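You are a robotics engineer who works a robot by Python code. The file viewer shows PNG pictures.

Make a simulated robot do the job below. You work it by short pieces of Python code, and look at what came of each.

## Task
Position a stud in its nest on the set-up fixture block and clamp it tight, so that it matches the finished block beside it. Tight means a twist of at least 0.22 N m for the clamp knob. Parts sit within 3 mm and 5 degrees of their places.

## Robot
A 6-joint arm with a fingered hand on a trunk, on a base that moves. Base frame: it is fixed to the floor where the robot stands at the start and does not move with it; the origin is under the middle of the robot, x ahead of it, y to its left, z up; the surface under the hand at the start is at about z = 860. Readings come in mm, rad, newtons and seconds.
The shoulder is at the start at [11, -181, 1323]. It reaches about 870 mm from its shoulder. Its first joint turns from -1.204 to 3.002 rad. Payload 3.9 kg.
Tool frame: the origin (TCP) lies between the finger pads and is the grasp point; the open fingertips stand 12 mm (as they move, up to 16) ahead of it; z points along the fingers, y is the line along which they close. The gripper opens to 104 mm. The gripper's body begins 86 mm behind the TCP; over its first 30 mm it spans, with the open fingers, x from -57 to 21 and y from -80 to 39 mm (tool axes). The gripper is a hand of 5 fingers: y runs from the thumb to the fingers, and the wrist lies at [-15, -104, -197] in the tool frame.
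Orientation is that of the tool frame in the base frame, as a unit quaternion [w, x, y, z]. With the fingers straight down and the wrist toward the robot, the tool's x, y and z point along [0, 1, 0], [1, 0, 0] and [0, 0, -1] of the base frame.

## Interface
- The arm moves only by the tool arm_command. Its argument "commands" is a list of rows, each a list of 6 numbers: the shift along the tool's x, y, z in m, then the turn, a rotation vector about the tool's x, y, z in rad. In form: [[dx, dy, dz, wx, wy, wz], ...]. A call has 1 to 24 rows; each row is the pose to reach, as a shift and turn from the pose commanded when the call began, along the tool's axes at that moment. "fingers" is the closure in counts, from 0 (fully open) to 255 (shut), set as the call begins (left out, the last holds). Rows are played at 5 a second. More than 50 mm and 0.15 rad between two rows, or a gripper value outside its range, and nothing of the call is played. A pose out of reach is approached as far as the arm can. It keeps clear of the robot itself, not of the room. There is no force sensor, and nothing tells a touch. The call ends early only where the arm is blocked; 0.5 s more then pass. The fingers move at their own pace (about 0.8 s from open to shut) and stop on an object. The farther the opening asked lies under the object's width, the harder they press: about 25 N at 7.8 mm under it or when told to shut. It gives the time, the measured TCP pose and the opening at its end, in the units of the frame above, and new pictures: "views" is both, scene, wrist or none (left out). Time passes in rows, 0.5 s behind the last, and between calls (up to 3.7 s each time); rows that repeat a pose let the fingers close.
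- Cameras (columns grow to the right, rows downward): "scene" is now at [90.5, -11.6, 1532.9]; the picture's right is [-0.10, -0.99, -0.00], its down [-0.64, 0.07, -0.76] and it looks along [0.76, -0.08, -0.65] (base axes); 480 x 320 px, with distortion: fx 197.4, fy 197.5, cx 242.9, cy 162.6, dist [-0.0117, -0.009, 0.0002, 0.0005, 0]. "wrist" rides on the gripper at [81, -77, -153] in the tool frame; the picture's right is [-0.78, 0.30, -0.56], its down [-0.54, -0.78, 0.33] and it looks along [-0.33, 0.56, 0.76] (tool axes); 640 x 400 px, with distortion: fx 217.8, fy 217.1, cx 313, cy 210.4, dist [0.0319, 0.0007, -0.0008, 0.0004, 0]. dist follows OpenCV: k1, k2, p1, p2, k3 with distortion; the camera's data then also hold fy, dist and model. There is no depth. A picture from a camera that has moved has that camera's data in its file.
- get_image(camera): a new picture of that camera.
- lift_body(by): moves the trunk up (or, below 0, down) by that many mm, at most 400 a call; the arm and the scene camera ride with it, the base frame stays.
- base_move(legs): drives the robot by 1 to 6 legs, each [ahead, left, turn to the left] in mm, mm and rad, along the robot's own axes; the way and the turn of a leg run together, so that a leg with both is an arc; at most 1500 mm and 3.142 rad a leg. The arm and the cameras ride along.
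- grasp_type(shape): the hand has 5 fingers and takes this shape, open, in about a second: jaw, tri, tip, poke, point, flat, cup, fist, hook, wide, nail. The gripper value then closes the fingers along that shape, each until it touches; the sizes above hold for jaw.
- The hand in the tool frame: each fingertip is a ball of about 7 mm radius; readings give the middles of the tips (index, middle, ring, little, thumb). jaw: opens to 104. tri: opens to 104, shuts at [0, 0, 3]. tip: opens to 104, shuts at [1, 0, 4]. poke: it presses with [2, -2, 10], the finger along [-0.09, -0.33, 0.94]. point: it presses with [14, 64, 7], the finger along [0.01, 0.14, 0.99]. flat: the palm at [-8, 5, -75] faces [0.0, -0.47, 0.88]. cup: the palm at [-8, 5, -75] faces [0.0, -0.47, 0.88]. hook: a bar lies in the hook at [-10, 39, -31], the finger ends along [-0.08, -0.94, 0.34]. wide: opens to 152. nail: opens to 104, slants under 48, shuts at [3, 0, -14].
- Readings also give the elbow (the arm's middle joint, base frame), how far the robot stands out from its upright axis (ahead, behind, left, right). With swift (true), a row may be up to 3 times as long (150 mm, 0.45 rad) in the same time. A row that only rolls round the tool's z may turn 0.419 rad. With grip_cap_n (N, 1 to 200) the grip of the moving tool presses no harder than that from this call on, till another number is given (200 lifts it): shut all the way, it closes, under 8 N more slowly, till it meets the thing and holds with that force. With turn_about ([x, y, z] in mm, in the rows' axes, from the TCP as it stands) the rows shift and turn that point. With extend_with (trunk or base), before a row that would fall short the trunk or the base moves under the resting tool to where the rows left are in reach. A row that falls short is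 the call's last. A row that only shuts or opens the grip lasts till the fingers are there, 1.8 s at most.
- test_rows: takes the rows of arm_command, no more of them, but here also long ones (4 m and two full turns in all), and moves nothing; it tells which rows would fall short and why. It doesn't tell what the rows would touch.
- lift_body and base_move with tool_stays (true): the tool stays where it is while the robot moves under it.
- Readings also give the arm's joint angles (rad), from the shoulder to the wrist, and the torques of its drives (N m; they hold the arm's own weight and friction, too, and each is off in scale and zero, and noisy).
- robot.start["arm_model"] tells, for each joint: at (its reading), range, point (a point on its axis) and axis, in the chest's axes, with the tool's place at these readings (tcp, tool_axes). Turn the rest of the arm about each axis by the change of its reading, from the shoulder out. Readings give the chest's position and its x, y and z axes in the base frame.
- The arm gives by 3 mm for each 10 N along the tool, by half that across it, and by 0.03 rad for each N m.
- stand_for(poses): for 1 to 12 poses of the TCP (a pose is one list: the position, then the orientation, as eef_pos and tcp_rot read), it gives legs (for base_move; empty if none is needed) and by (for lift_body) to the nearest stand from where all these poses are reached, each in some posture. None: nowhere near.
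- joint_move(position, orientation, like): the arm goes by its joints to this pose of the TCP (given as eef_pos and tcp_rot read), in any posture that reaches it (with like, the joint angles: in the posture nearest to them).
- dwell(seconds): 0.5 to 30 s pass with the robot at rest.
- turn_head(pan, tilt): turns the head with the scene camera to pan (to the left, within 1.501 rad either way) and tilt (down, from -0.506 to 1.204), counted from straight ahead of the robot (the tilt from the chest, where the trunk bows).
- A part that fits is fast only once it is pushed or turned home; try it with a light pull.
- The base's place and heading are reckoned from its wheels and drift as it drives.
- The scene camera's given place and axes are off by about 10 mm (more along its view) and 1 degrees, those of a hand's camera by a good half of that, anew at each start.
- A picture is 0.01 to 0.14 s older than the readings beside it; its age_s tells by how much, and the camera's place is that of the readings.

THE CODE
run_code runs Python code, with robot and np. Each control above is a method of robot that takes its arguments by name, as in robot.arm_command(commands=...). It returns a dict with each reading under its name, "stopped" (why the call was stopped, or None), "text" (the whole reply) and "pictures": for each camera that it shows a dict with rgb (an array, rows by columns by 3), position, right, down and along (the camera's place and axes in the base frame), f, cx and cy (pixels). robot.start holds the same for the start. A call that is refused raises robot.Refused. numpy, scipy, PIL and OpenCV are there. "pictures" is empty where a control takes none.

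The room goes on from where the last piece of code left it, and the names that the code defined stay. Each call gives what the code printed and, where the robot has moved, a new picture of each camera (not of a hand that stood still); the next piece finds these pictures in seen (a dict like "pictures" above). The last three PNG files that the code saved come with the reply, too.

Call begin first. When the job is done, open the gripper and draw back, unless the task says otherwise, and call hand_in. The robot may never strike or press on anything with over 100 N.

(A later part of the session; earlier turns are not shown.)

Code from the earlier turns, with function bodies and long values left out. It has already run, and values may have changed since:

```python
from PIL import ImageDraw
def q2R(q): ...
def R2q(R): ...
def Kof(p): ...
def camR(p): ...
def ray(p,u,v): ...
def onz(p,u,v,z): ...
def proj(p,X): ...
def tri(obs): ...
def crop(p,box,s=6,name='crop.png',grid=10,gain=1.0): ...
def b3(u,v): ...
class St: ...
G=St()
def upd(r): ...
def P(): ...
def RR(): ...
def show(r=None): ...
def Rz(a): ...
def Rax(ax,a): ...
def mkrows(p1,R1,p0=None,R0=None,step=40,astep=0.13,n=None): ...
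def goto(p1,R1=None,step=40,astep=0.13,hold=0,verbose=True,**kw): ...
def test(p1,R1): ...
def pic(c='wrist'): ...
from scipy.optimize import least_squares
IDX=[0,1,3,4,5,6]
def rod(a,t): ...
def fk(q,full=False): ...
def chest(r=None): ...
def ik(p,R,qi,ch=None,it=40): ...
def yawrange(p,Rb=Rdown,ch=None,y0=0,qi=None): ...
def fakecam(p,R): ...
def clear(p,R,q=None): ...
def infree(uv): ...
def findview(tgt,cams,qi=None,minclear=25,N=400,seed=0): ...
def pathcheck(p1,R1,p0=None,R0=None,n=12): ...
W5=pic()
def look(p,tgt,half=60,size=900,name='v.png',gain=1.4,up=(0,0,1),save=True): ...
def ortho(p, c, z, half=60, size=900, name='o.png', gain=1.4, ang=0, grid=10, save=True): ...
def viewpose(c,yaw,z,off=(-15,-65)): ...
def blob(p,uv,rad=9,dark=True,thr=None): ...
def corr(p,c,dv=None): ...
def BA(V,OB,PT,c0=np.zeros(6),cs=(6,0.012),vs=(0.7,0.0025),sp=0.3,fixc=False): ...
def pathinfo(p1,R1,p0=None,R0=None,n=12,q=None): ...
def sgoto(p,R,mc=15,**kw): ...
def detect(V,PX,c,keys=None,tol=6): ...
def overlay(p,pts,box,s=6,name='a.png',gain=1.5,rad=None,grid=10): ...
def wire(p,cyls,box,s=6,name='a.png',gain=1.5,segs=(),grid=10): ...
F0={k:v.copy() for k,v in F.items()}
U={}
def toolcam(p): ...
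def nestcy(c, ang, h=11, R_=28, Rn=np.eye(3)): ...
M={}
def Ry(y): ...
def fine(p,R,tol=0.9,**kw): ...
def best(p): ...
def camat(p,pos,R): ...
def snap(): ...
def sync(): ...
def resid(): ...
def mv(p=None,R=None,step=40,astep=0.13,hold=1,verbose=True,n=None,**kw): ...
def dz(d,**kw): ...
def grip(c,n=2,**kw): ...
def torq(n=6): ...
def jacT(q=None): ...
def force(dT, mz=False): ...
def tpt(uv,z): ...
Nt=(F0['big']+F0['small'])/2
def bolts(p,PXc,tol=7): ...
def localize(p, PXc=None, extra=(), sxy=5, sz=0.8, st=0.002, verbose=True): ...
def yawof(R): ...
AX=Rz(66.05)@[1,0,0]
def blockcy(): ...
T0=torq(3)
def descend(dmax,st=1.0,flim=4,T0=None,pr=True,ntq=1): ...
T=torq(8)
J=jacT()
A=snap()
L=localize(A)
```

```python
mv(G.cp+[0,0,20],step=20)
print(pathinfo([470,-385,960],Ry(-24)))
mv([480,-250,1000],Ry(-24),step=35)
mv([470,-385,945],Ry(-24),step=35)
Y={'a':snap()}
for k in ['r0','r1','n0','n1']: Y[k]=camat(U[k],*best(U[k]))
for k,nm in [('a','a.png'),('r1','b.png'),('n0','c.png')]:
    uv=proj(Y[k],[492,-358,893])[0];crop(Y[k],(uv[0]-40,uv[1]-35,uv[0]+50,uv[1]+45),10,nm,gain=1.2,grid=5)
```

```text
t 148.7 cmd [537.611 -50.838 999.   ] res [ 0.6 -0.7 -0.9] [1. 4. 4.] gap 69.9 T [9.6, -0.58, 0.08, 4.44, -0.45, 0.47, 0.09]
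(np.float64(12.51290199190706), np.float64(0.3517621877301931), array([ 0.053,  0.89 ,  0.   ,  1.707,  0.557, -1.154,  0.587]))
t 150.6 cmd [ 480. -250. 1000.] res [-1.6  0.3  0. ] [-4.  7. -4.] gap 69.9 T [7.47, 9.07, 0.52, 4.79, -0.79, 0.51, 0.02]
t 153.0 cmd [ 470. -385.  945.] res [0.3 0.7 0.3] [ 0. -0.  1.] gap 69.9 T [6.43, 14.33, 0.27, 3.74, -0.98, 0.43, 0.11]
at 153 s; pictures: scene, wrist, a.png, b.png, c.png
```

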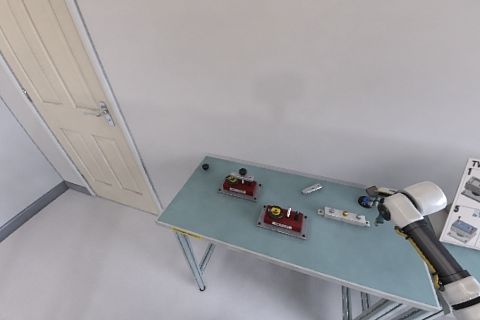

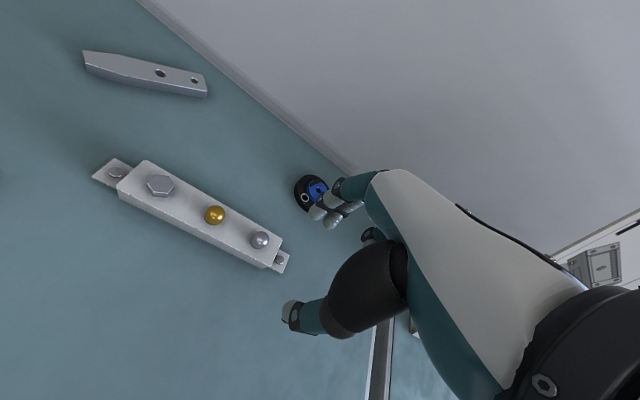

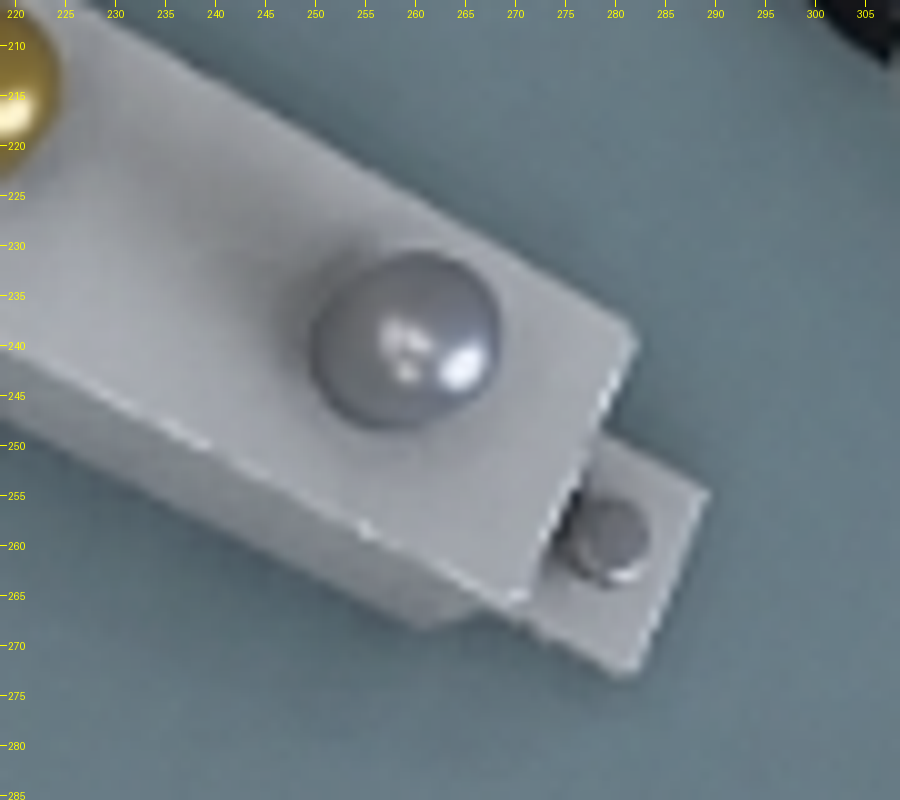

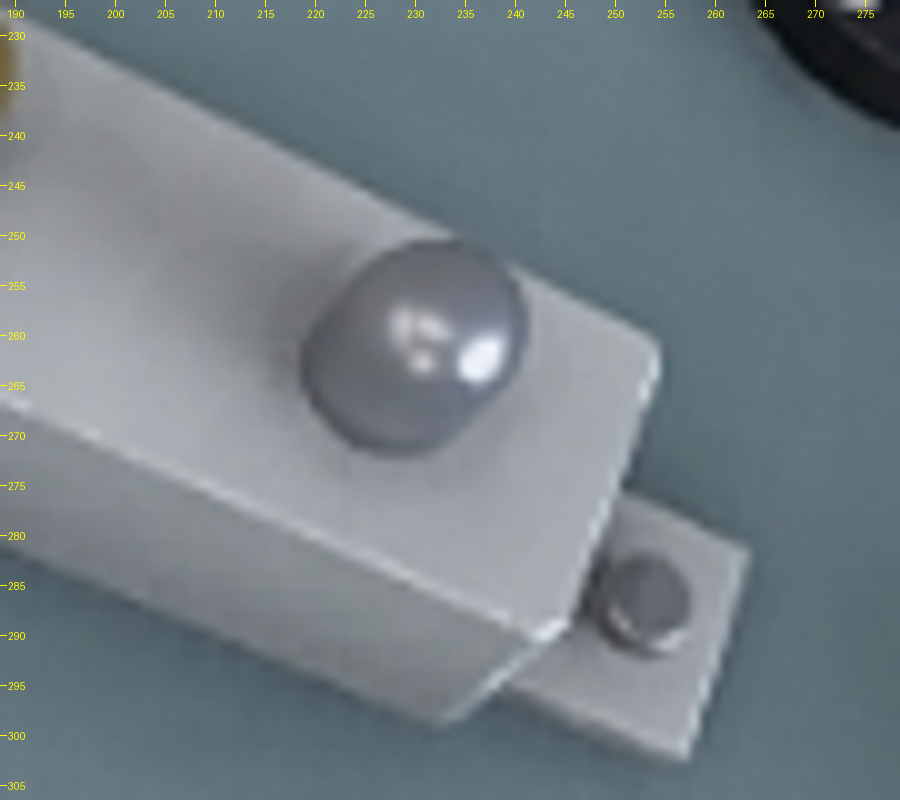

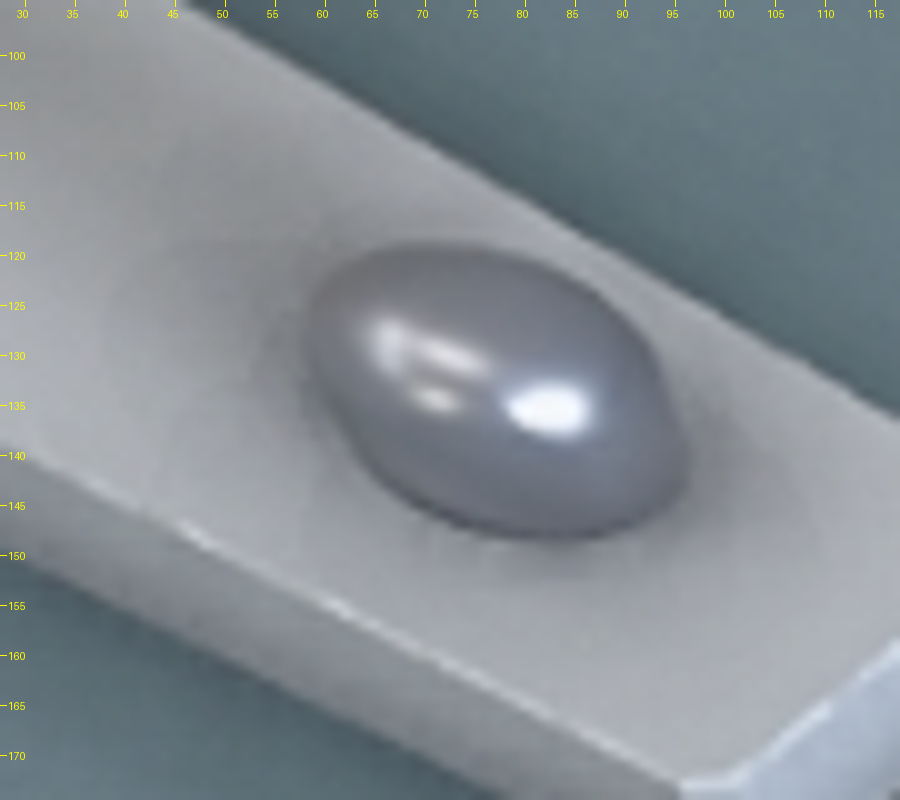

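```python
oa=[(220+(x-15)/10,210+(y-45)/10) for x,y in [(309,355),(425,249),(501,325),(385,430),(340,283),(475,398),(470,265),(330,408)]]
ob=[(190+(x-15)/10,230+(y-35)/10) for x,y in [(300,365),(440,238),(528,320),(390,458),(345,280),(490,410),(500,260),(325,430)]]
oc=[(30+(x-25)/10,100+(y-55)/10) for x,y in [(303,340),(440,242),(600,290),(692,460),(550,542),(380,490),(340,265),(660,370),(660,515)]]
ca,e=tri([(Y['a'],282.0,239.3),(Y['r1'],254.2,261.5)]);print('rack corner',ca,e)
cb,e=tri([(Y['a'],270.5,265.5),(Y['r1'],243.5,290),(Y['n0'],98,173.5)]);print('rack corner',cb,e)
def headpts(c,r,h1,hd,ax=np.array([0,0,1.])):
    a=np.cross(ax,[1,0.3,0]);a/=np.linalg.norm(a);b=np.cross(ax,a);t=np.linspace(0,2*np.pi,40,endpoint=False)
    prof=[(r,0)]+[(r*np.cos(f),h1+hd*np.sin(f)) for f in np.linspace(0,np.pi/2,9)]
    return np.concatenate([np.array(c)+z*ax+rr*(np.cos(t)[:,None]*a+np.sin(t)[:,None]*b) for rr,z in prof])
def hullres(uv,obs):
    from scipy.spatial import ConvexHull
    E=ConvexHull(uv).equations;return (np.array(obs)@E[:,:2].T+E[:,2]).max(1)
def f(x):
    Pp=headpts(x[:3],x[3],x[4],x[5]);return np.concatenate([hullres(proj(Y[k],Pp),o) for k,o in [('a',oa),('r1',ob),('n0',oc)]]+[[(x[2]-cb[2])/1.5]])
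s=least_squares(f,[492,-358,885,8,7,7],diff_step=1e-4);print(s.x,np.abs(s.fun).max())
St_=s.x
```

```text
rack corner [ 498.807 -385.97   885.83 ] [[0.1, 0.0], [-0.1, -0.0]]
rack corner [ 471.311 -375.167  881.447] [[-0.0, 0.2], [-0.3, 0.9], [0.5, -1.2]]
[ 495.427 -360.663  881.826    8.301    8.553    7.476] 1.3113440789937236
at 153 s; pictures: none, as the robot has not moved
```

```python
Sc=np.array([495.2,-360.3])
mv([*Sc,945],fingers=165,step=25)
mv([*Sc,914],step=12)
A=snap()
def hullwire(p,Pp,I,box,s,col=(0,255,0)):
    from scipy.spatial import ConvexHull
    uv=proj(p,Pp);h=ConvexHull(uv).vertices;h=np.r_[h,h[0]]
    ImageDraw.Draw(I).line([((u-int(box[0])+.5)*s,(v-int(box[1])+.5)*s) for u,v in uv[h]],fill=col)
box=(265,215,345,305);I=crop(A,box,10,'a.png',gain=1.3,grid=5);hullwire(A,headpts([*Sc,882.5],8.1,7.5,7.3),I,box,10);I.save('a.png')
```

```text
t 154.1 cmd [ 495.2 -360.3  945. ] res [ 0.1 -0.2 -1.3] [ 0. -0.  1.] gap 35.1 T [6.65, 13.28, -0.12, 4.95, -0.97, 0.55, 0.14]
t 155.2 cmd [ 495.2 -360.3  914. ] res [-0.5  0.  -0.1] [-3.  1.  1.] gap 36.3 T [7.11, 12.48, 0.19, 4.55, -0.86, 0.56, 0.19]
at 155 s; pictures: scene, wrist, a.png
```

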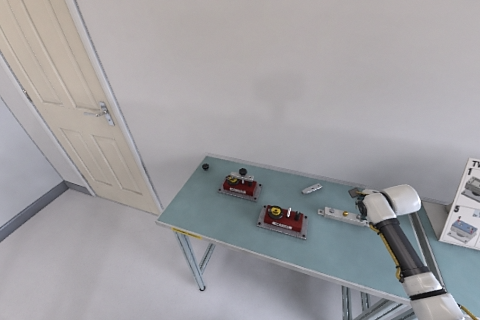

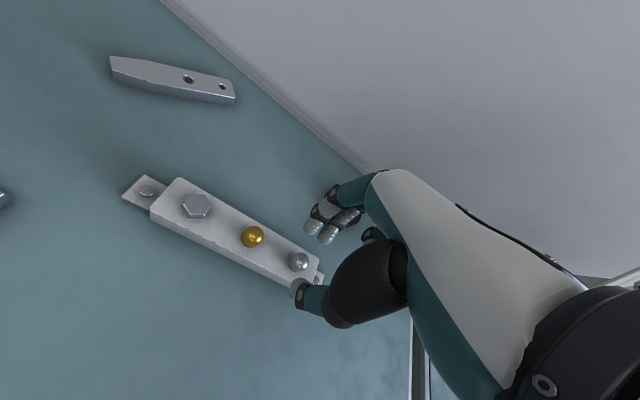

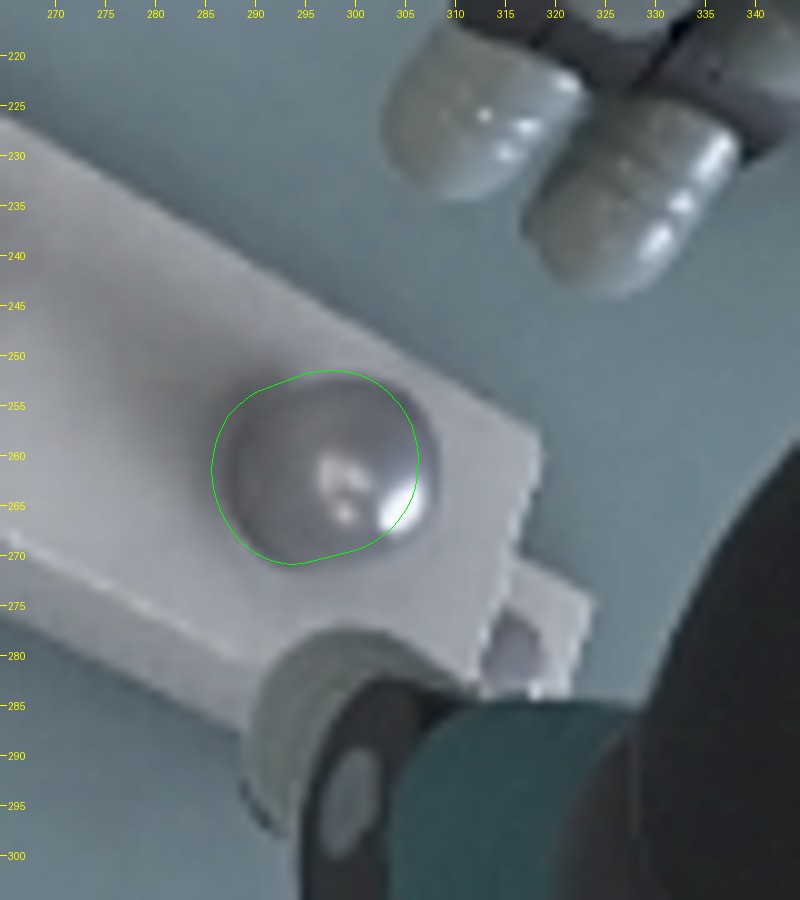

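```python
Y['h']=A
oh=[(265+x/10-.5,215+y/10-.5) for x,y in [(228,470),(345,373),(438,465),(300,568),(410,530),(410,398),(250,545)]]
def f(x):
    Pp=headpts(x[:3],x[3],x[4],x[5]);r=[]
    for i,(k,o) in enumerate([('a',oa),('r1',ob),('n0',oc),('h',oh)]):
        p=dict(Y[k]);p['position']=p['position']+x[6+3*i:9+3*i];r.append(hullres(proj(p,Pp),o)/0.3)
    return np.concatenate(r+[x[6:]/0.7])
s=least_squares(f,np.r_[495,-360,883,8,7,7,np.zeros(12)]+0.01,diff_step=None);print(s.x,np.abs(s.fun).max(),np.sqrt(np.diag(np.linalg.inv(s.jac.T@s.jac)))[:6])
print(tri([(Y['a'],282.0,239.3),(Y['r1'],254.2,261.5),(A,318.8,258.5)]))
```

```text
[ 495.114 -360.709  883.139    8.419    6.267   10.407   -0.554   -0.889    0.106   -0.364    0.056   -0.553    0.642    0.101    0.493    0.275    0.732
   -0.046] 1.9841530024686214 [0.511 0.453 1.051 0.116 1.098 1.33 ]
(array([ 498.637, -385.79 ,  886.633]), [[0.3, 0.0], [0.1, -0.3], [-0.4, 0.2]])
at 155 s; pictures: none, as the robot has not moved
```

```python
Sc=np.array([495.0,-360.7])
mv([*Sc,904],fingers=192,step=5,hold=3)
T0=torq(3)
descend(12,1.0,2.6,T0,ntq=2)
A=snap();crop(A,box,10,'a.png',gain=1.3,grid=5);print(G.last['fingertips'])
```

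```text
t 156.5 cmd [ 495.  -360.7  904. ] res [ 1.1  0.3 -1.8] [ 0. -0.  1.] gap 23.2 T [7.18, 12.87, -0.01, 4.63, -0.86, 0.5, 0.13]
903.0 [ 0.4 -0.5 -0.3] [-0.9  0.6  1.3] 23.2
902.0 [ 1.   0.4 -0.4] [-0.  -0.1  0.1] 23.2
901.0 [ 0.8  1.1 -0.6] [-0.7  0.2  0.9] 23.2
900.0 [ 1.  -0.2 -0.7] [-0.1  0.   0.3] 23.2
899.0 [ 1.6 -0.9 -0.5] [ 0.  -0.4 -0.2] 23.2
898.0 [ 1.3 -0.4 -0.1] [-0.  -0.  -0.1] 23.2
897.0 [ 2.2 -0.7  0. ] [-0.4  0.4  0.6] 23.2
896.0 [ 0.4 -1.1 -0.6] [-0.7  0.2  0.8] 23.2
895.0 [ 0.8 -0.8  0.3] [-0.7  0.4  0.8] 23.2
894.0 [ 0.4 -0.4 -0.6] [-0.6  0.2  0.8] 23.2
893.0 [ 0.6 -0.9  0.4] [-0.7  0.2  0.7] 23.2
892.0 [0.8 0.1 0.1] [ 0.1 -0.   1.4] 23.9
[[9.0, 20.2, 3.7], [-8.8, 20.2, 4.2], [-24.9, -6.8, -55.4], [-35.6, -8.1, -62.8], [0.9, -20.6, 3.5]]
at 171 s; pictures: scene, wrist, a.png
```

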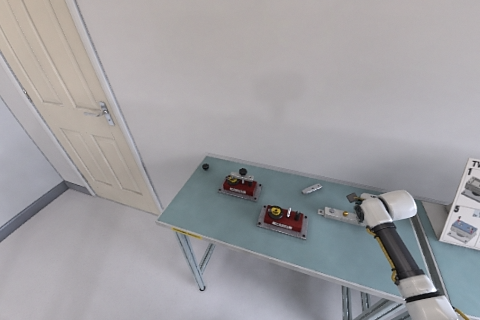

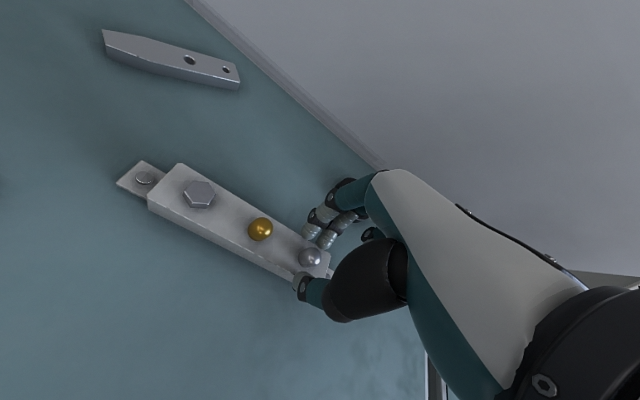

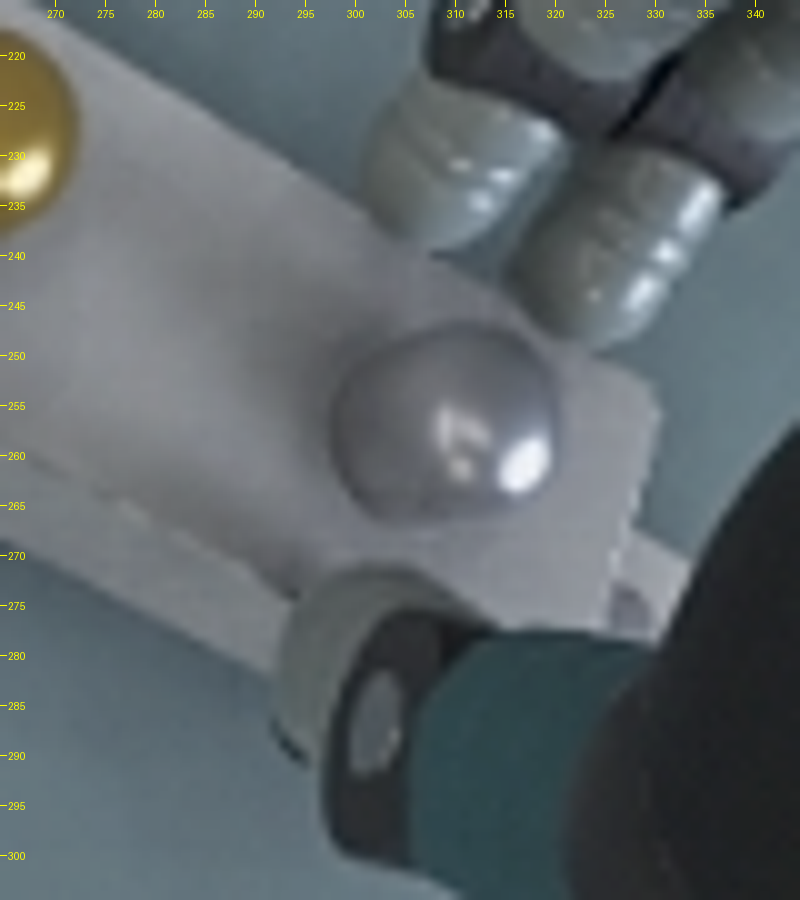

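```python
descend(2,1.0,2.6,T0,ntq=3)
mv([*Sc,894.8],hold=2)
T1=torq(3)
grip(255,n=9,grip_cap_n=7)
grip(255,n=3)
print(force(torq(4)-T1))
A=snap();crop(A,box,10,'a.png',gain=1.3,grid=5)
```

```text
891.0 [-0.5 -0.4  0.8] [ 0.5 -0.4  2.9] 26.5
t 174.8 cmd [ 495.  -360.7  894.8] res [ 0.6 -0.6 -1.4] [-1.  2.  0.] gap 24.1 T [7.59, 11.72, 0.15, 4.62, -0.83, 0.54, 0.05]
grip 7.1 [8.4, 10.5, 4.2] [-8.3, 10.6, 4.2] [0.5, -12.4, 2.7] res [ 0.6 -0.6 -1.2] [-1.  2.  0.] T [7.59, 12.08, 0.17, 4.99, -0.89, 0.58, 0.11]
grip 7.1 [8.4, 10.5, 4.2] [-8.3, 10.6, 4.2] [0.5, -12.4, 2.7] res [ 0.6 -0.6 -1.2] [-1.  2.  0.] T [7.74, 13.07, -0.01, 4.91, -0.95, 0.56, 0.09]
[-0.31   0.293  0.06 ]
at 180 s; pictures: scene, wrist, a.png
```

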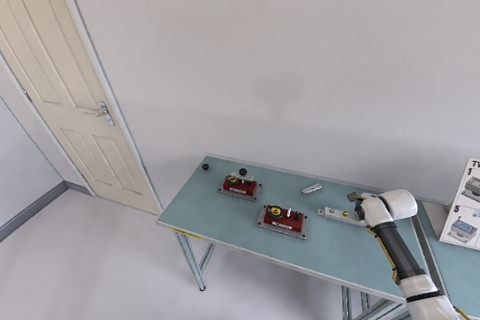

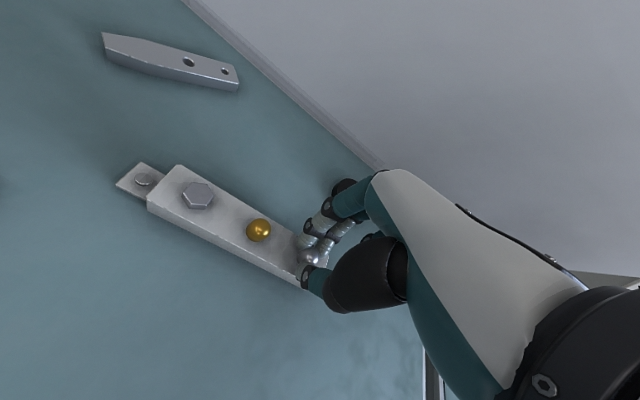

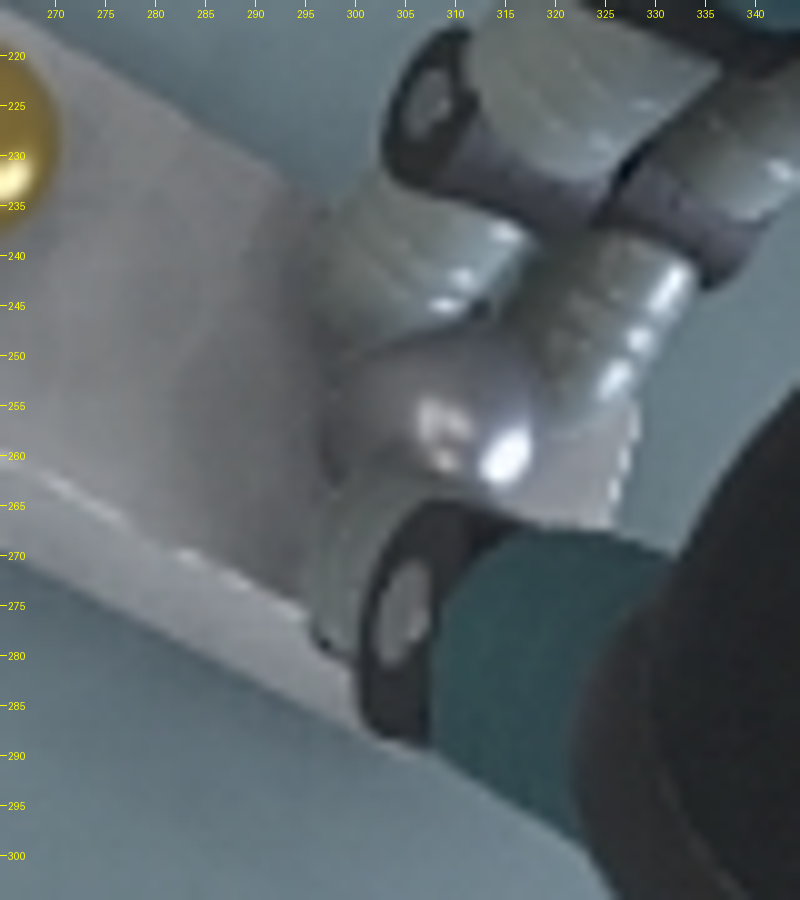

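```python
dz(6,step=3);print(force(torq(2)-T1))
dz(10,step=4);print(force(torq(2)-T1));A1=snap()
dz(24,step=6)
A=snap();crop(A,box,10,'a.png',gain=1.3,grid=5);crop(A1,box,10,'b.png',gain=1.3,grid=5);print(G.last['fingertips'])
```

```text
t 181.0 cmd [ 495.  -360.7  900.8] res [ 2.   0.3 -1.2] [-2.  3.  0.] gap 7.1 T [7.68, 13.25, 0.53, 4.99, -0.85, 0.56, 0.17]
[-1.015  0.555 -0.01 ]
t 182.6 cmd [ 495.  -360.7  910.8] res [ 2.1  0.2 -1. ] [-1.  2.  0.] gap 6.7 T [7.75, 13.1, 0.1, 4.58, -0.84, 0.44, 0.08]
[-0.352  0.365  0.039]
t 184.7 cmd [ 495.  -360.7  934.8] res [ 0.3  0.1 -0.4] [-1.  2.  0.] gap 6.7 T [7.24, 13.16, -0.02, 4.55, -0.83, 0.5, 0.19]
[[8.4, 10.5, 4.2], [-8.3, 10.6, 4.2], [-25.0, -3.7, -66.6], [-37.0, -6.3, -70.4], [0.8, -12.5, 2.9]]
at 185 s; pictures: scene, wrist, a.png, b.png
```

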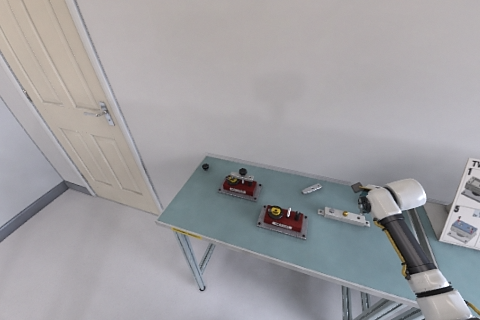

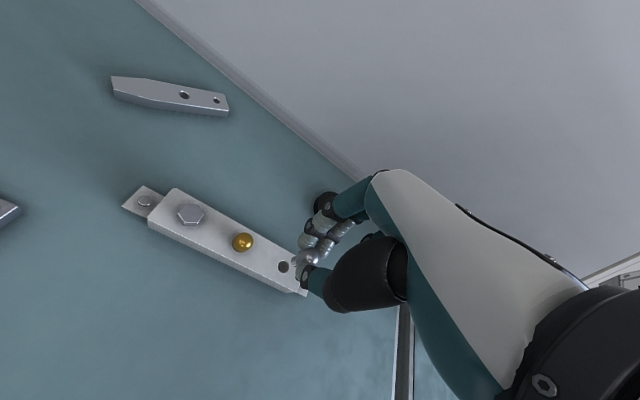

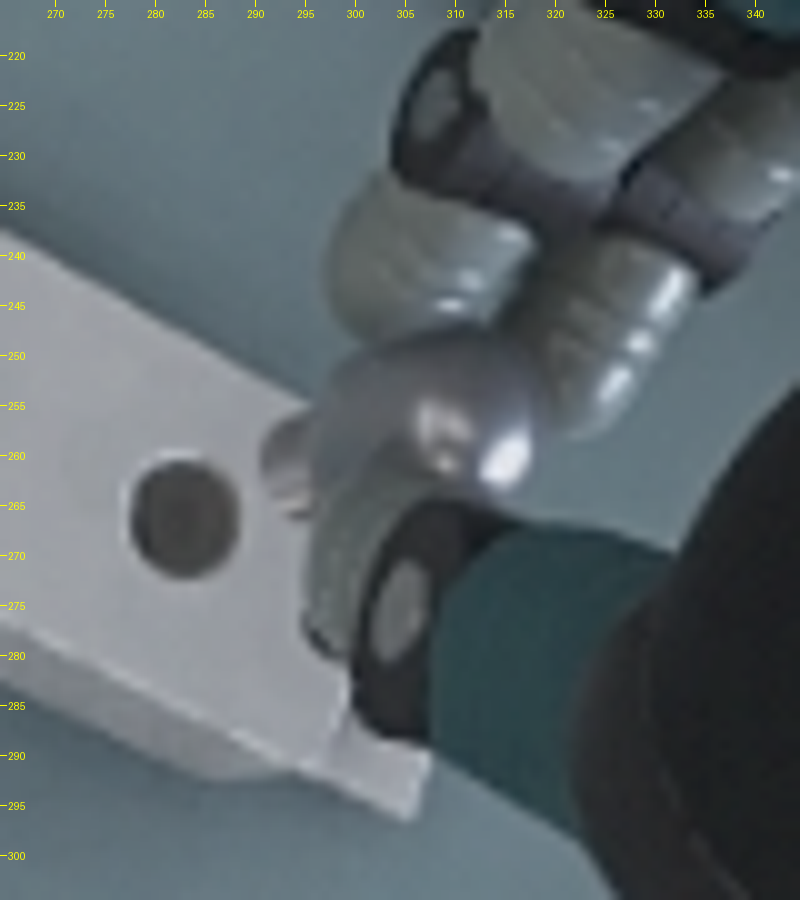

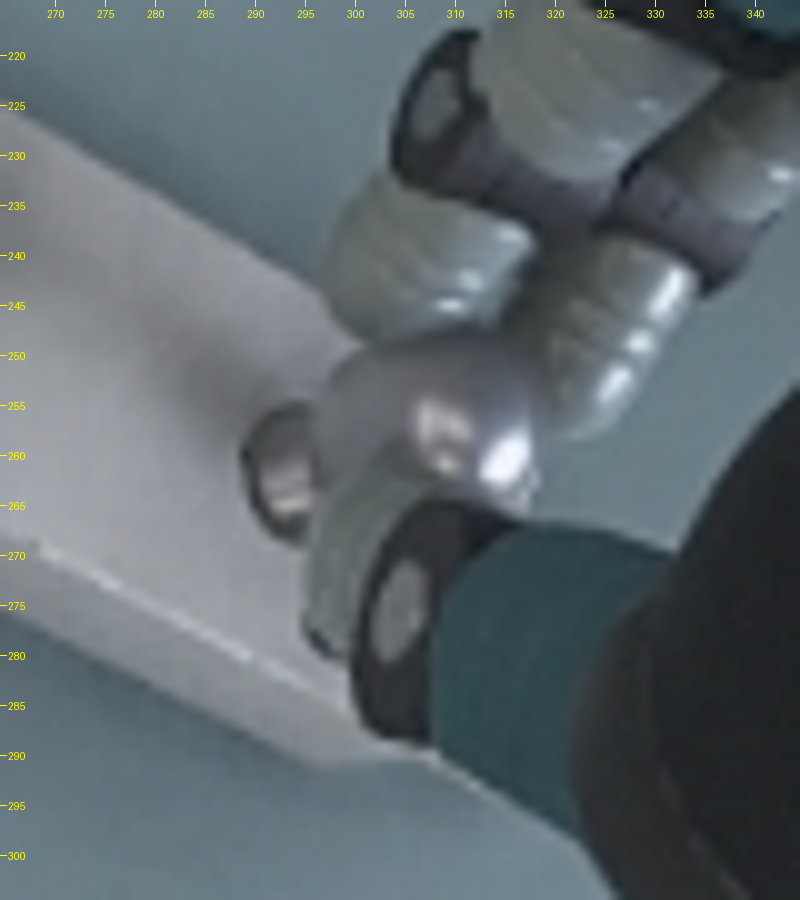

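```python
print('hole A1',tpt((294.9,261.6),26.5),'hole A',tpt((282.9,266.3),50.5),'tip',tpt((295.2,261.2),26.5))
st=tpt((295.1,261.4),26.5)
Rn=Ry(-10)
mv(G.cp+[0,0,75],step=25)
tg=Nt-Rn@(st*[1,1,0])
print(pathinfo([*(tg+G.off)[:2],1010],Rn))
mv([*(tg+G.off)[:2],1010],Rn,step=25,astep=0.1)
mv([*(tg+G.off)[:2],965],step=15)
A=snap();L=localize(A);print('err',(tg-L['T'])[:2])
I=wire(L,[([*Nt[:2],918.4],5),([*Nt[:2],918.4],16),(L['T']+L['TR']@st,4.5)],(255,220,335,305),10,'a.png',grid=5)
```

```text
hole A1 [ 0.956 -0.952 26.5  ] hole A [ 0.65  -1.799 50.5  ] tip [ 0.814 -0.483 26.5  ]
t 185.9 cmd [ 495.  -360.7 1009.8] res [ 1.2 -1.4 -1.3] [-1.  2.  0.] gap 6.7 T [7.54, 13.92, -0.17, 3.97, -0.87, 0.45, 0.14]
(np.float64(35.48112888643732), np.float64(0.17612585952374277), array([ 0.439, -0.225,  0.   ,  1.802, -0.334, -1.588,  0.094]))
clock: 189.8
eef_pos: [536.6, -60.2, 1010.0]
tcp_rot: [-0.002, 0.767, 0.642, 0.0]
finger_gap: 7.2
shape: tri
fingertips: [[8.4, 10.5, 4.2], [-9.2, 10.8, 3.8], [-25.0, -3.7, -66.6], [-37.0, -6.3, -70.4], [-1.1, -12.4, 3.3]]
joint angles: [0.436, -0.195, 0.0, 1.819, -0.304, -1.607, 0.101]
joint torques: [9.07, -1.83, 0.18, 4.68, -0.62, 0.54, 0.05]
elbow: [183.6, 14.4, 1038.0]
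out of reach, approached as far as the arm can: row 13 (row 13: the arm would meet the robot's body; short by 7.0 mm and 0.0 rad)
joints allow a turn about the tool's z of: [0.0, -1.571]
trunk travel left (down, up): [-422.0, 35.0]
robot x, y, heading: [7.0, 126.2, 0.012]
stands out: [578.0, 305.0, 290.0, 288.0]
chest position: [-21.5, 124.2, 1319.7]
chest axes: [[0.9999, 0.0114, -0.0051], [-0.0114, 0.9999, 0.0017], [0.0051, -0.0016, 1.0]]
head pan, tilt: [-0.101, 0.696]
Traceback (most recent call last):
  File "code55", line 8, in <module>
    mv([*(tg+G.off)[:2],1010],Rn,step=25,astep=0.1)
    ~~^^^^^^^^^^^^^^^^^^^^^^^^^^^^^^^^^^^^^^^^^^^^^
  File "code35", line 26, in mv
    print(r['text']);sync();raise RuntimeError('stopped/short')
                            ^^^^^^^^^^^^^^^^^^^^^^^^^^^^^^^^^^^
RuntimeError: stopped/short
at 190 s; pictures: scene, wrist
```

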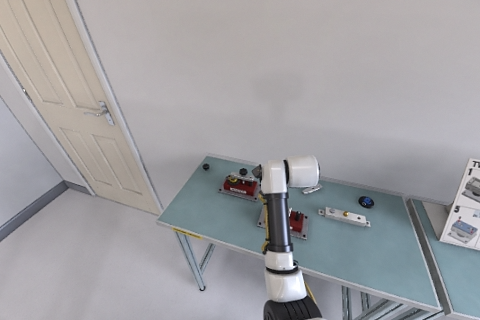

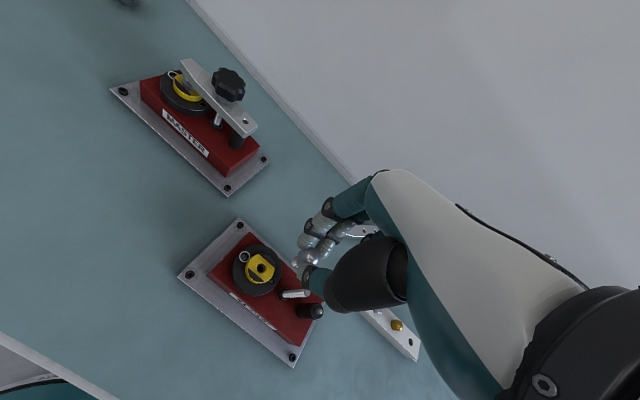

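```python
Rn=Ry(8);tg=Nt-Rn@(st*[1,1,0])
print(pathinfo([*(tg+G.off)[:2],1010],Rn),pathinfo([*(tg+G.off)[:2],930],Rn))
mv(G.cp,Rn,astep=0.1)
mv([*(tg+G.off)[:2],1005],Rn,step=25,astep=0.1)
mv([*(tg+G.off)[:2],965],step=15)
A=snap();L=localize(A);print('err',(tg-L['T'])[:2])
I=wire(L,[([*Nt[:2],918.4],5),([*Nt[:2],918.4],16),(L['T']+L['TR']@st,4.5)],(255,220,335,305),10,'a.png',grid=5)
```

```text
(np.float64(36.0), np.float64(0.2176697812853152), array([ 0.444, -0.112,  0.   ,  1.846, -0.033, -1.646, -0.128])) (np.float64(-16.0), np.float64(0.21919940323007533), array([ 0.328, -0.099,  0.   ,  1.728, -0.018, -1.412, -0.131]))
t 191.0 cmd [ 536.677  -59.95  1009.399] res [-1.8  0.4  0. ] [ 0. -0.  0.] gap 7.8 T [10.27, 0.53, 0.38, 4.49, -0.37, 0.67, 0.16]
t 191.8 cmd [ 537.141  -51.423 1005.   ] res [-1.1  0.6  0.1] [-0. -0. -1.] gap 8.9 T [9.56, 0.04, -0.09, 5.06, -0.38, 0.6, 0.19]
t 192.7 cmd [537.141 -51.423 965.   ] res [-0.4  0.3 -0.7] [-0. -0. -1.] gap 9.0 T [8.76, -0.05, 0.08, 5.04, -0.5, 0.63, 0.18]
loc ['f1', 'f3', 'f4', 's1', 's2', 's4'] T [536.903 -52.904 965.16 ] yaw 7.98 dx [-0.177 -0.081  0.212] [-0.11  -0.238 -0.263] rms 0.08
err [ 0.037 -0.419]
at 193 s; pictures: scene, wrist, a.png
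```

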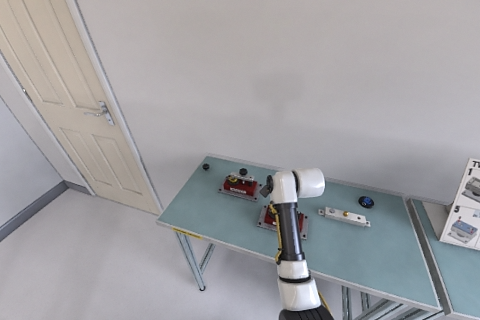

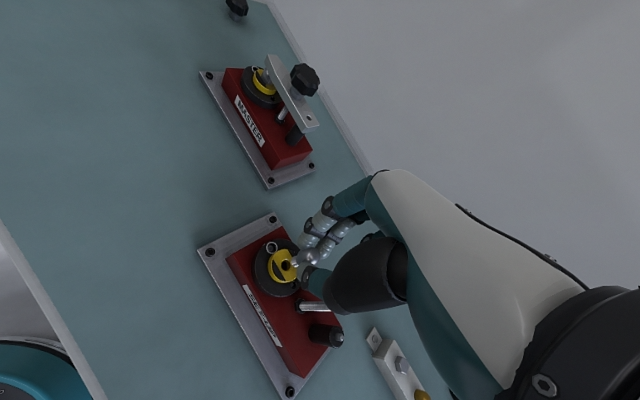

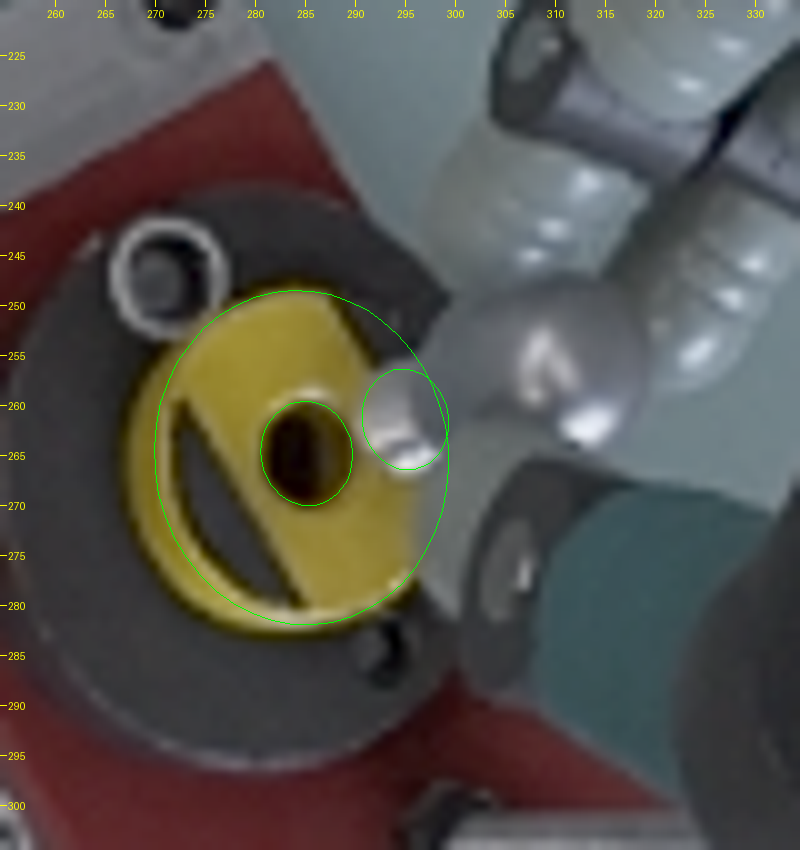

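```python
mv(G.cp+[0,-0.4,-18],step=6)
A=snap();L=localize(A);e=(tg-L['T'])*[1,1,0];print('err',e)
crop(A,(255,220,335,305),10,'a.png',gain=1.5,grid=5)
if np.linalg.norm(e)<1.5:
    mv(G.cp+e*0.7)
    T0=torq(3)
    descend(18,1.0,3.5,T0)
    A=snap();L=localize(A);crop(A,(255,220,335,305),10,'b.png',gain=1.5,grid=5)
```

```text
t 194.0 cmd [537.141 -51.823 947.   ] res [-0.4  1.2 -0.2] [-0. -0. -1.] gap 9.1 T [9.07, -0.37, -0.01, 5.39, -0.58, 0.62, 0.08]
loc ['f1', 'f3', 'f4', 's1', 's2'] T [536.706 -53.323 946.729] yaw 7.94 dx [-0.243 -1.29   0.494] [ 0.344 -0.354 -0.496] rms 0.11
err [ 0.235  0.    -0.   ]
t 194.5 cmd [537.305 -51.823 947.   ] res [ 0.5  0.8 -0.6] [-0.  3. -1.] gap 9.1 T [9.89, -0.01, 1.05, 4.9, -0.5, 0.74, 0.1]
946.0 [0.4 0.8 0.1] [ 0.3 -0.2  0.2] 9.1
945.0 [-0.5  0.2 -0.2] [ 1.1  0.2 -0.6] 9.1
944.0 [-2.1  2.1  0.3] [0.7 0.1 0.1] 9.2
943.0 [-0.6  0.7  1.5] [ 1.   0.3 -0.4] 9.2
942.0 [-0.2  0.4  0.7] [ 0.1  0.2 -0.3] 9.2
941.0 [-1.3 -0.2  0.4] [0.4 0.2 0. ] 9.2
940.0 [-0.6  0.6  0.3] [-0.7  0.4  0.8] 9.2
939.0 [-1.5  2.3 -0.1] [ 0.2 -0.  -0.4] 9.2
938.0 [-1.4  2.3  0.9] [-0.3  0.1  0.1] 9.2
937.0 [-1.2  2.4  1.5] [-0.5  0.3  0.9] 9.2
936.0 [-0.5  1.2 -0.2] [-0.   0.4  1.7] 9.0
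935.0 [-0.5  0.9  0.7] [-0.8  0.9  0.9] 9.0
934.0 [-2.4  1.3  0.4] [0.2 0.4 0.7] 6.7
933.0 [-1.8  1.   1.1] [-0.6  0.3  0.5] 6.6
932.0 [-1.7  0.8  1.9] [-1.2  1.2  2. ] 7.4
931.0 [-1.3  0.9  2.6] [-0.5  0.6  2.8] 8.6
930.0 [-1.4  0.9  3.6] [0.6 0.2 1.9] 8.6
929.0 [-0.3  0.2  6. ] [-0.   0.   3.8] 7.6
loc ['f1', 'f3', 'f4', 's1', 's2'] T [536.676 -52.839 934.584] yaw 7.92 dx [ 0.011  0.164 -0.004] [ 0.116 -0.093 -1.375] rms 0.11
at 210 s; pictures: scene, wrist, a.png, b.png
```

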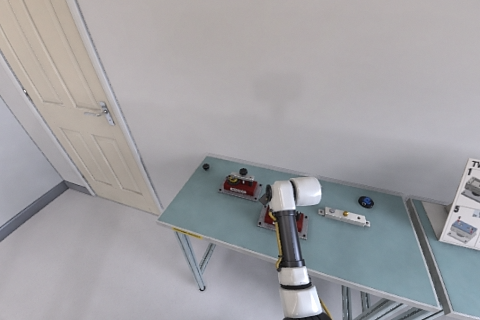

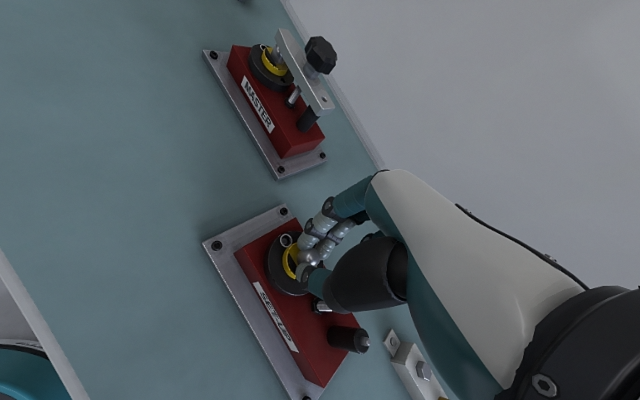

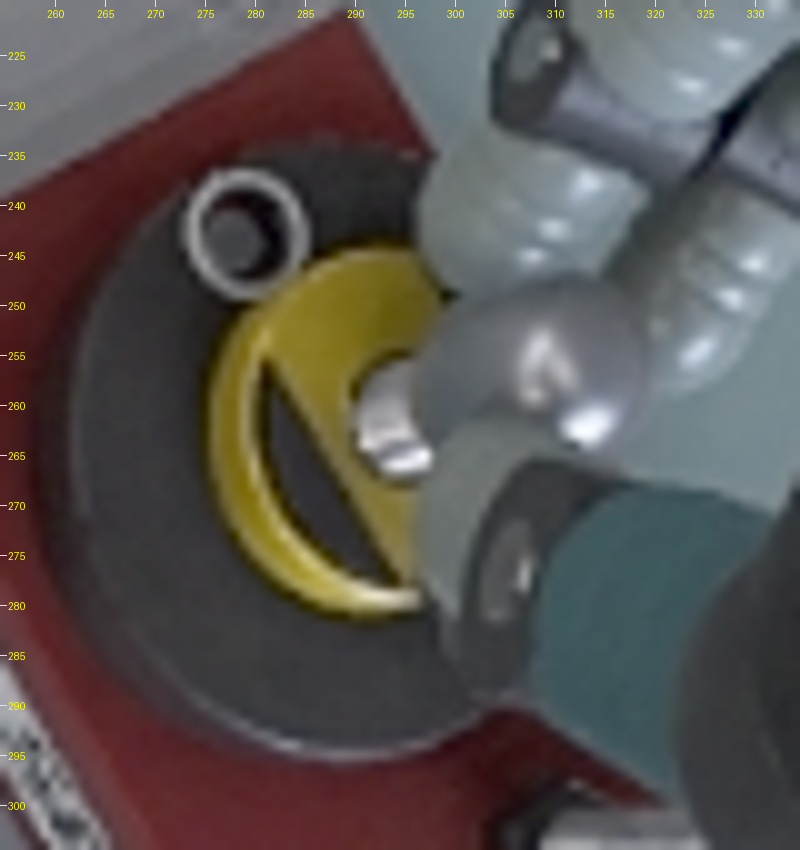

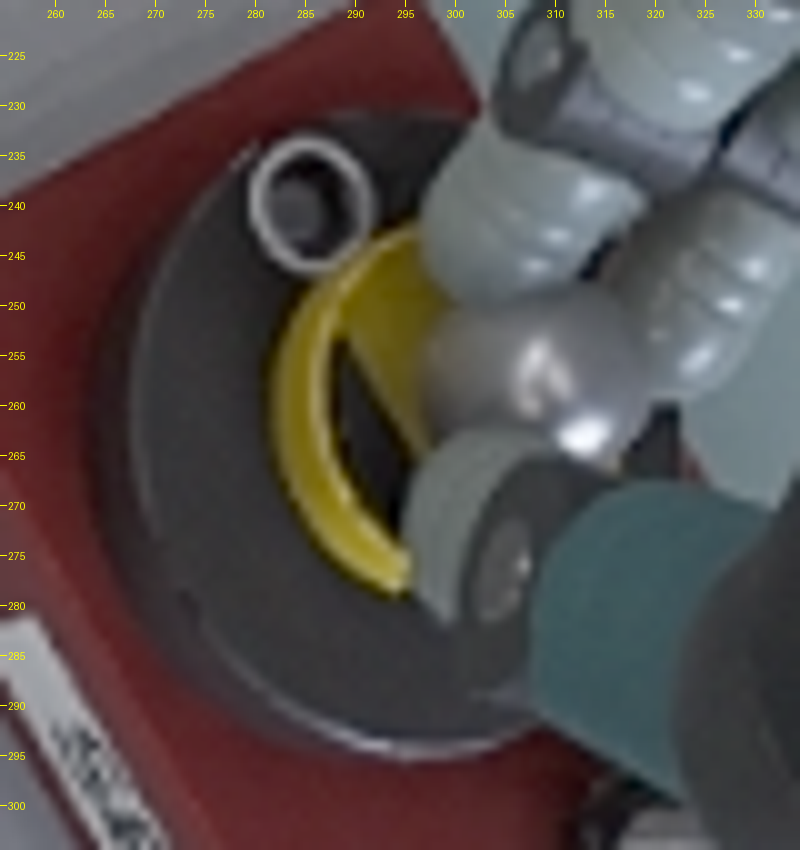

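```python
dz(5.5,step=3)
grip(175,n=5)
A=snap();L=localize(A)
I=crop(A,(255,220,335,305),10,'a.png',gain=1.5,grid=5);hullwire(L,headpts([*Nt[:2],918.5],8.1,7.2,7.3),I,(255,220),10);I.save('a.png')
dz(35,step=10)
A=snap();L=localize(A)
I=crop(A,(245,225,325,305),10,'b.png',gain=1.5,grid=5);hullwire(L,headpts([*Nt[:2],918.5],8.1,7.2,7.3),I,(245,225),10);I.save('b.png')
```

```text
t 210.5 cmd [537.305 -51.823 934.5  ] res [-0.4  1.3  0.6] [-3. -0.  0.] gap 7.0 T [9.97, 0.06, 0.15, 5.31, -0.45, 0.8, 0.14]
grip 32.0 [9.4, 23.0, 4.1] [-9.5, 22.8, 4.4] [0.0, -24.8, 3.5] res [ 1.3 -0.1 -0.7] [-2.  1.  0.] T [9.11, -0.1, 0.44, 5.83, -0.48, 0.6, 0.15]
loc ['f1', 'f3', 'f4', 's1', 's2'] T [537.205 -52.986 934.725] yaw 7.95 dx [-0.288  0.33   0.599] [ 0.145 -0.61  -1.1  ] rms 0.09
t 213.9 cmd [537.305 -51.823 969.5  ] res [-0.   0.2  1.7] [-2.  1.  0.] gap 32.0 T [9.09, 0.26, 0.44, 4.72, -0.4, 0.62, 0.12]
loc ['f1', 'f3', 'f4', 's1', 's2', 's4'] T [537.743 -52.784 970.381] yaw 7.94 dx [ 0.444  0.554 -0.306] [ 0.446 -0.388 -1.796] rms 0.1
at 214 s; pictures: scene, wrist, a.png, b.png
```

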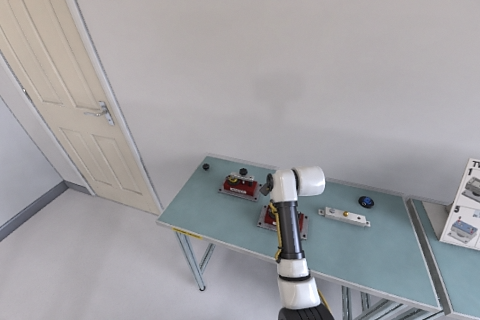

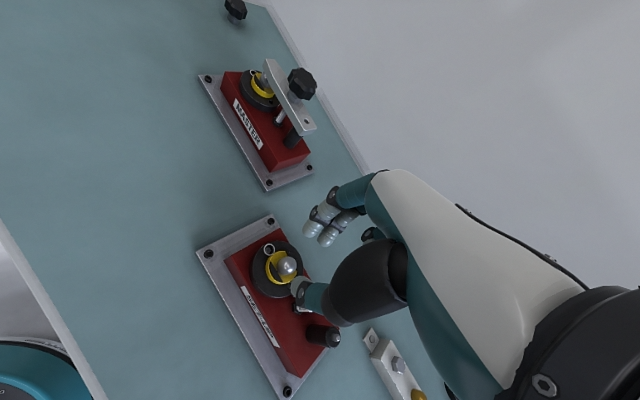

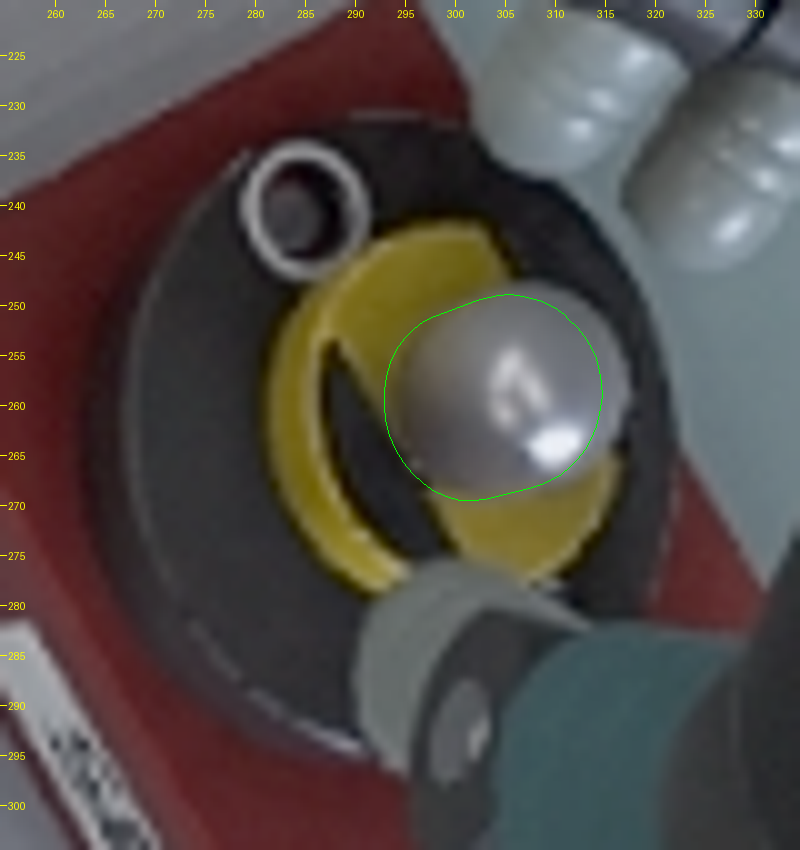

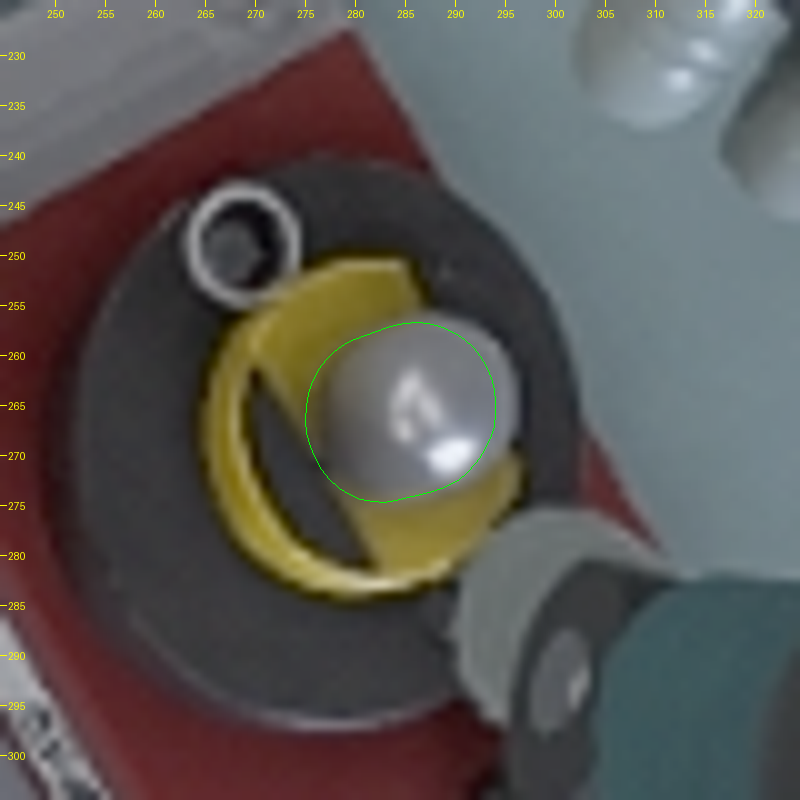

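```python
cm=M['ring']-21.4*AX;print(cm)
p5,R5=best(W5);pv=p5-cm+np.array([*Nt[:2],911.4])+G.off;print(pv)
mv(G.cp+[0,0,60],step=30)
print(pathinfo(pv,R5));test(pv,R5)
```

```text
[720.231  94.009 914.517]
[ 523.666  -86.79  1055.537]
t 214.9 cmd [ 537.305  -51.823 1029.5  ] res [-0.2  0.5  1.5] [-2.  1.  0.] gap 32.0 T [9.8, -0.24, 0.07, 4.5, -0.34, 0.5, 0.09]
(np.float64(41.84501055794226), np.float64(0.22172988604663893), array([-0.105, -0.049,  0.   ,  2.153,  0.231, -0.453, -0.886]))
would fall short: row 3, 4, 5, 6, 7, 8 (row 3: the arm would meet the robot's body; short by 5.0 mm and 0.14 rad; the last pose is in reach with the trunk moved by -200.0 mm; with extend_with the robot looks for a place from which the rows are in reach)
fingertips at the last pose, as now bent (base frame): [[538.0, -68.0, 1063.0], [539.0, -83.0, 1073.0], [475.0, -95.0, 1090.0], [469.0, -104.0, 1099.0], [513.0, -100.0, 1036.0]]
at 215 s; pictures: scene, wrist
```

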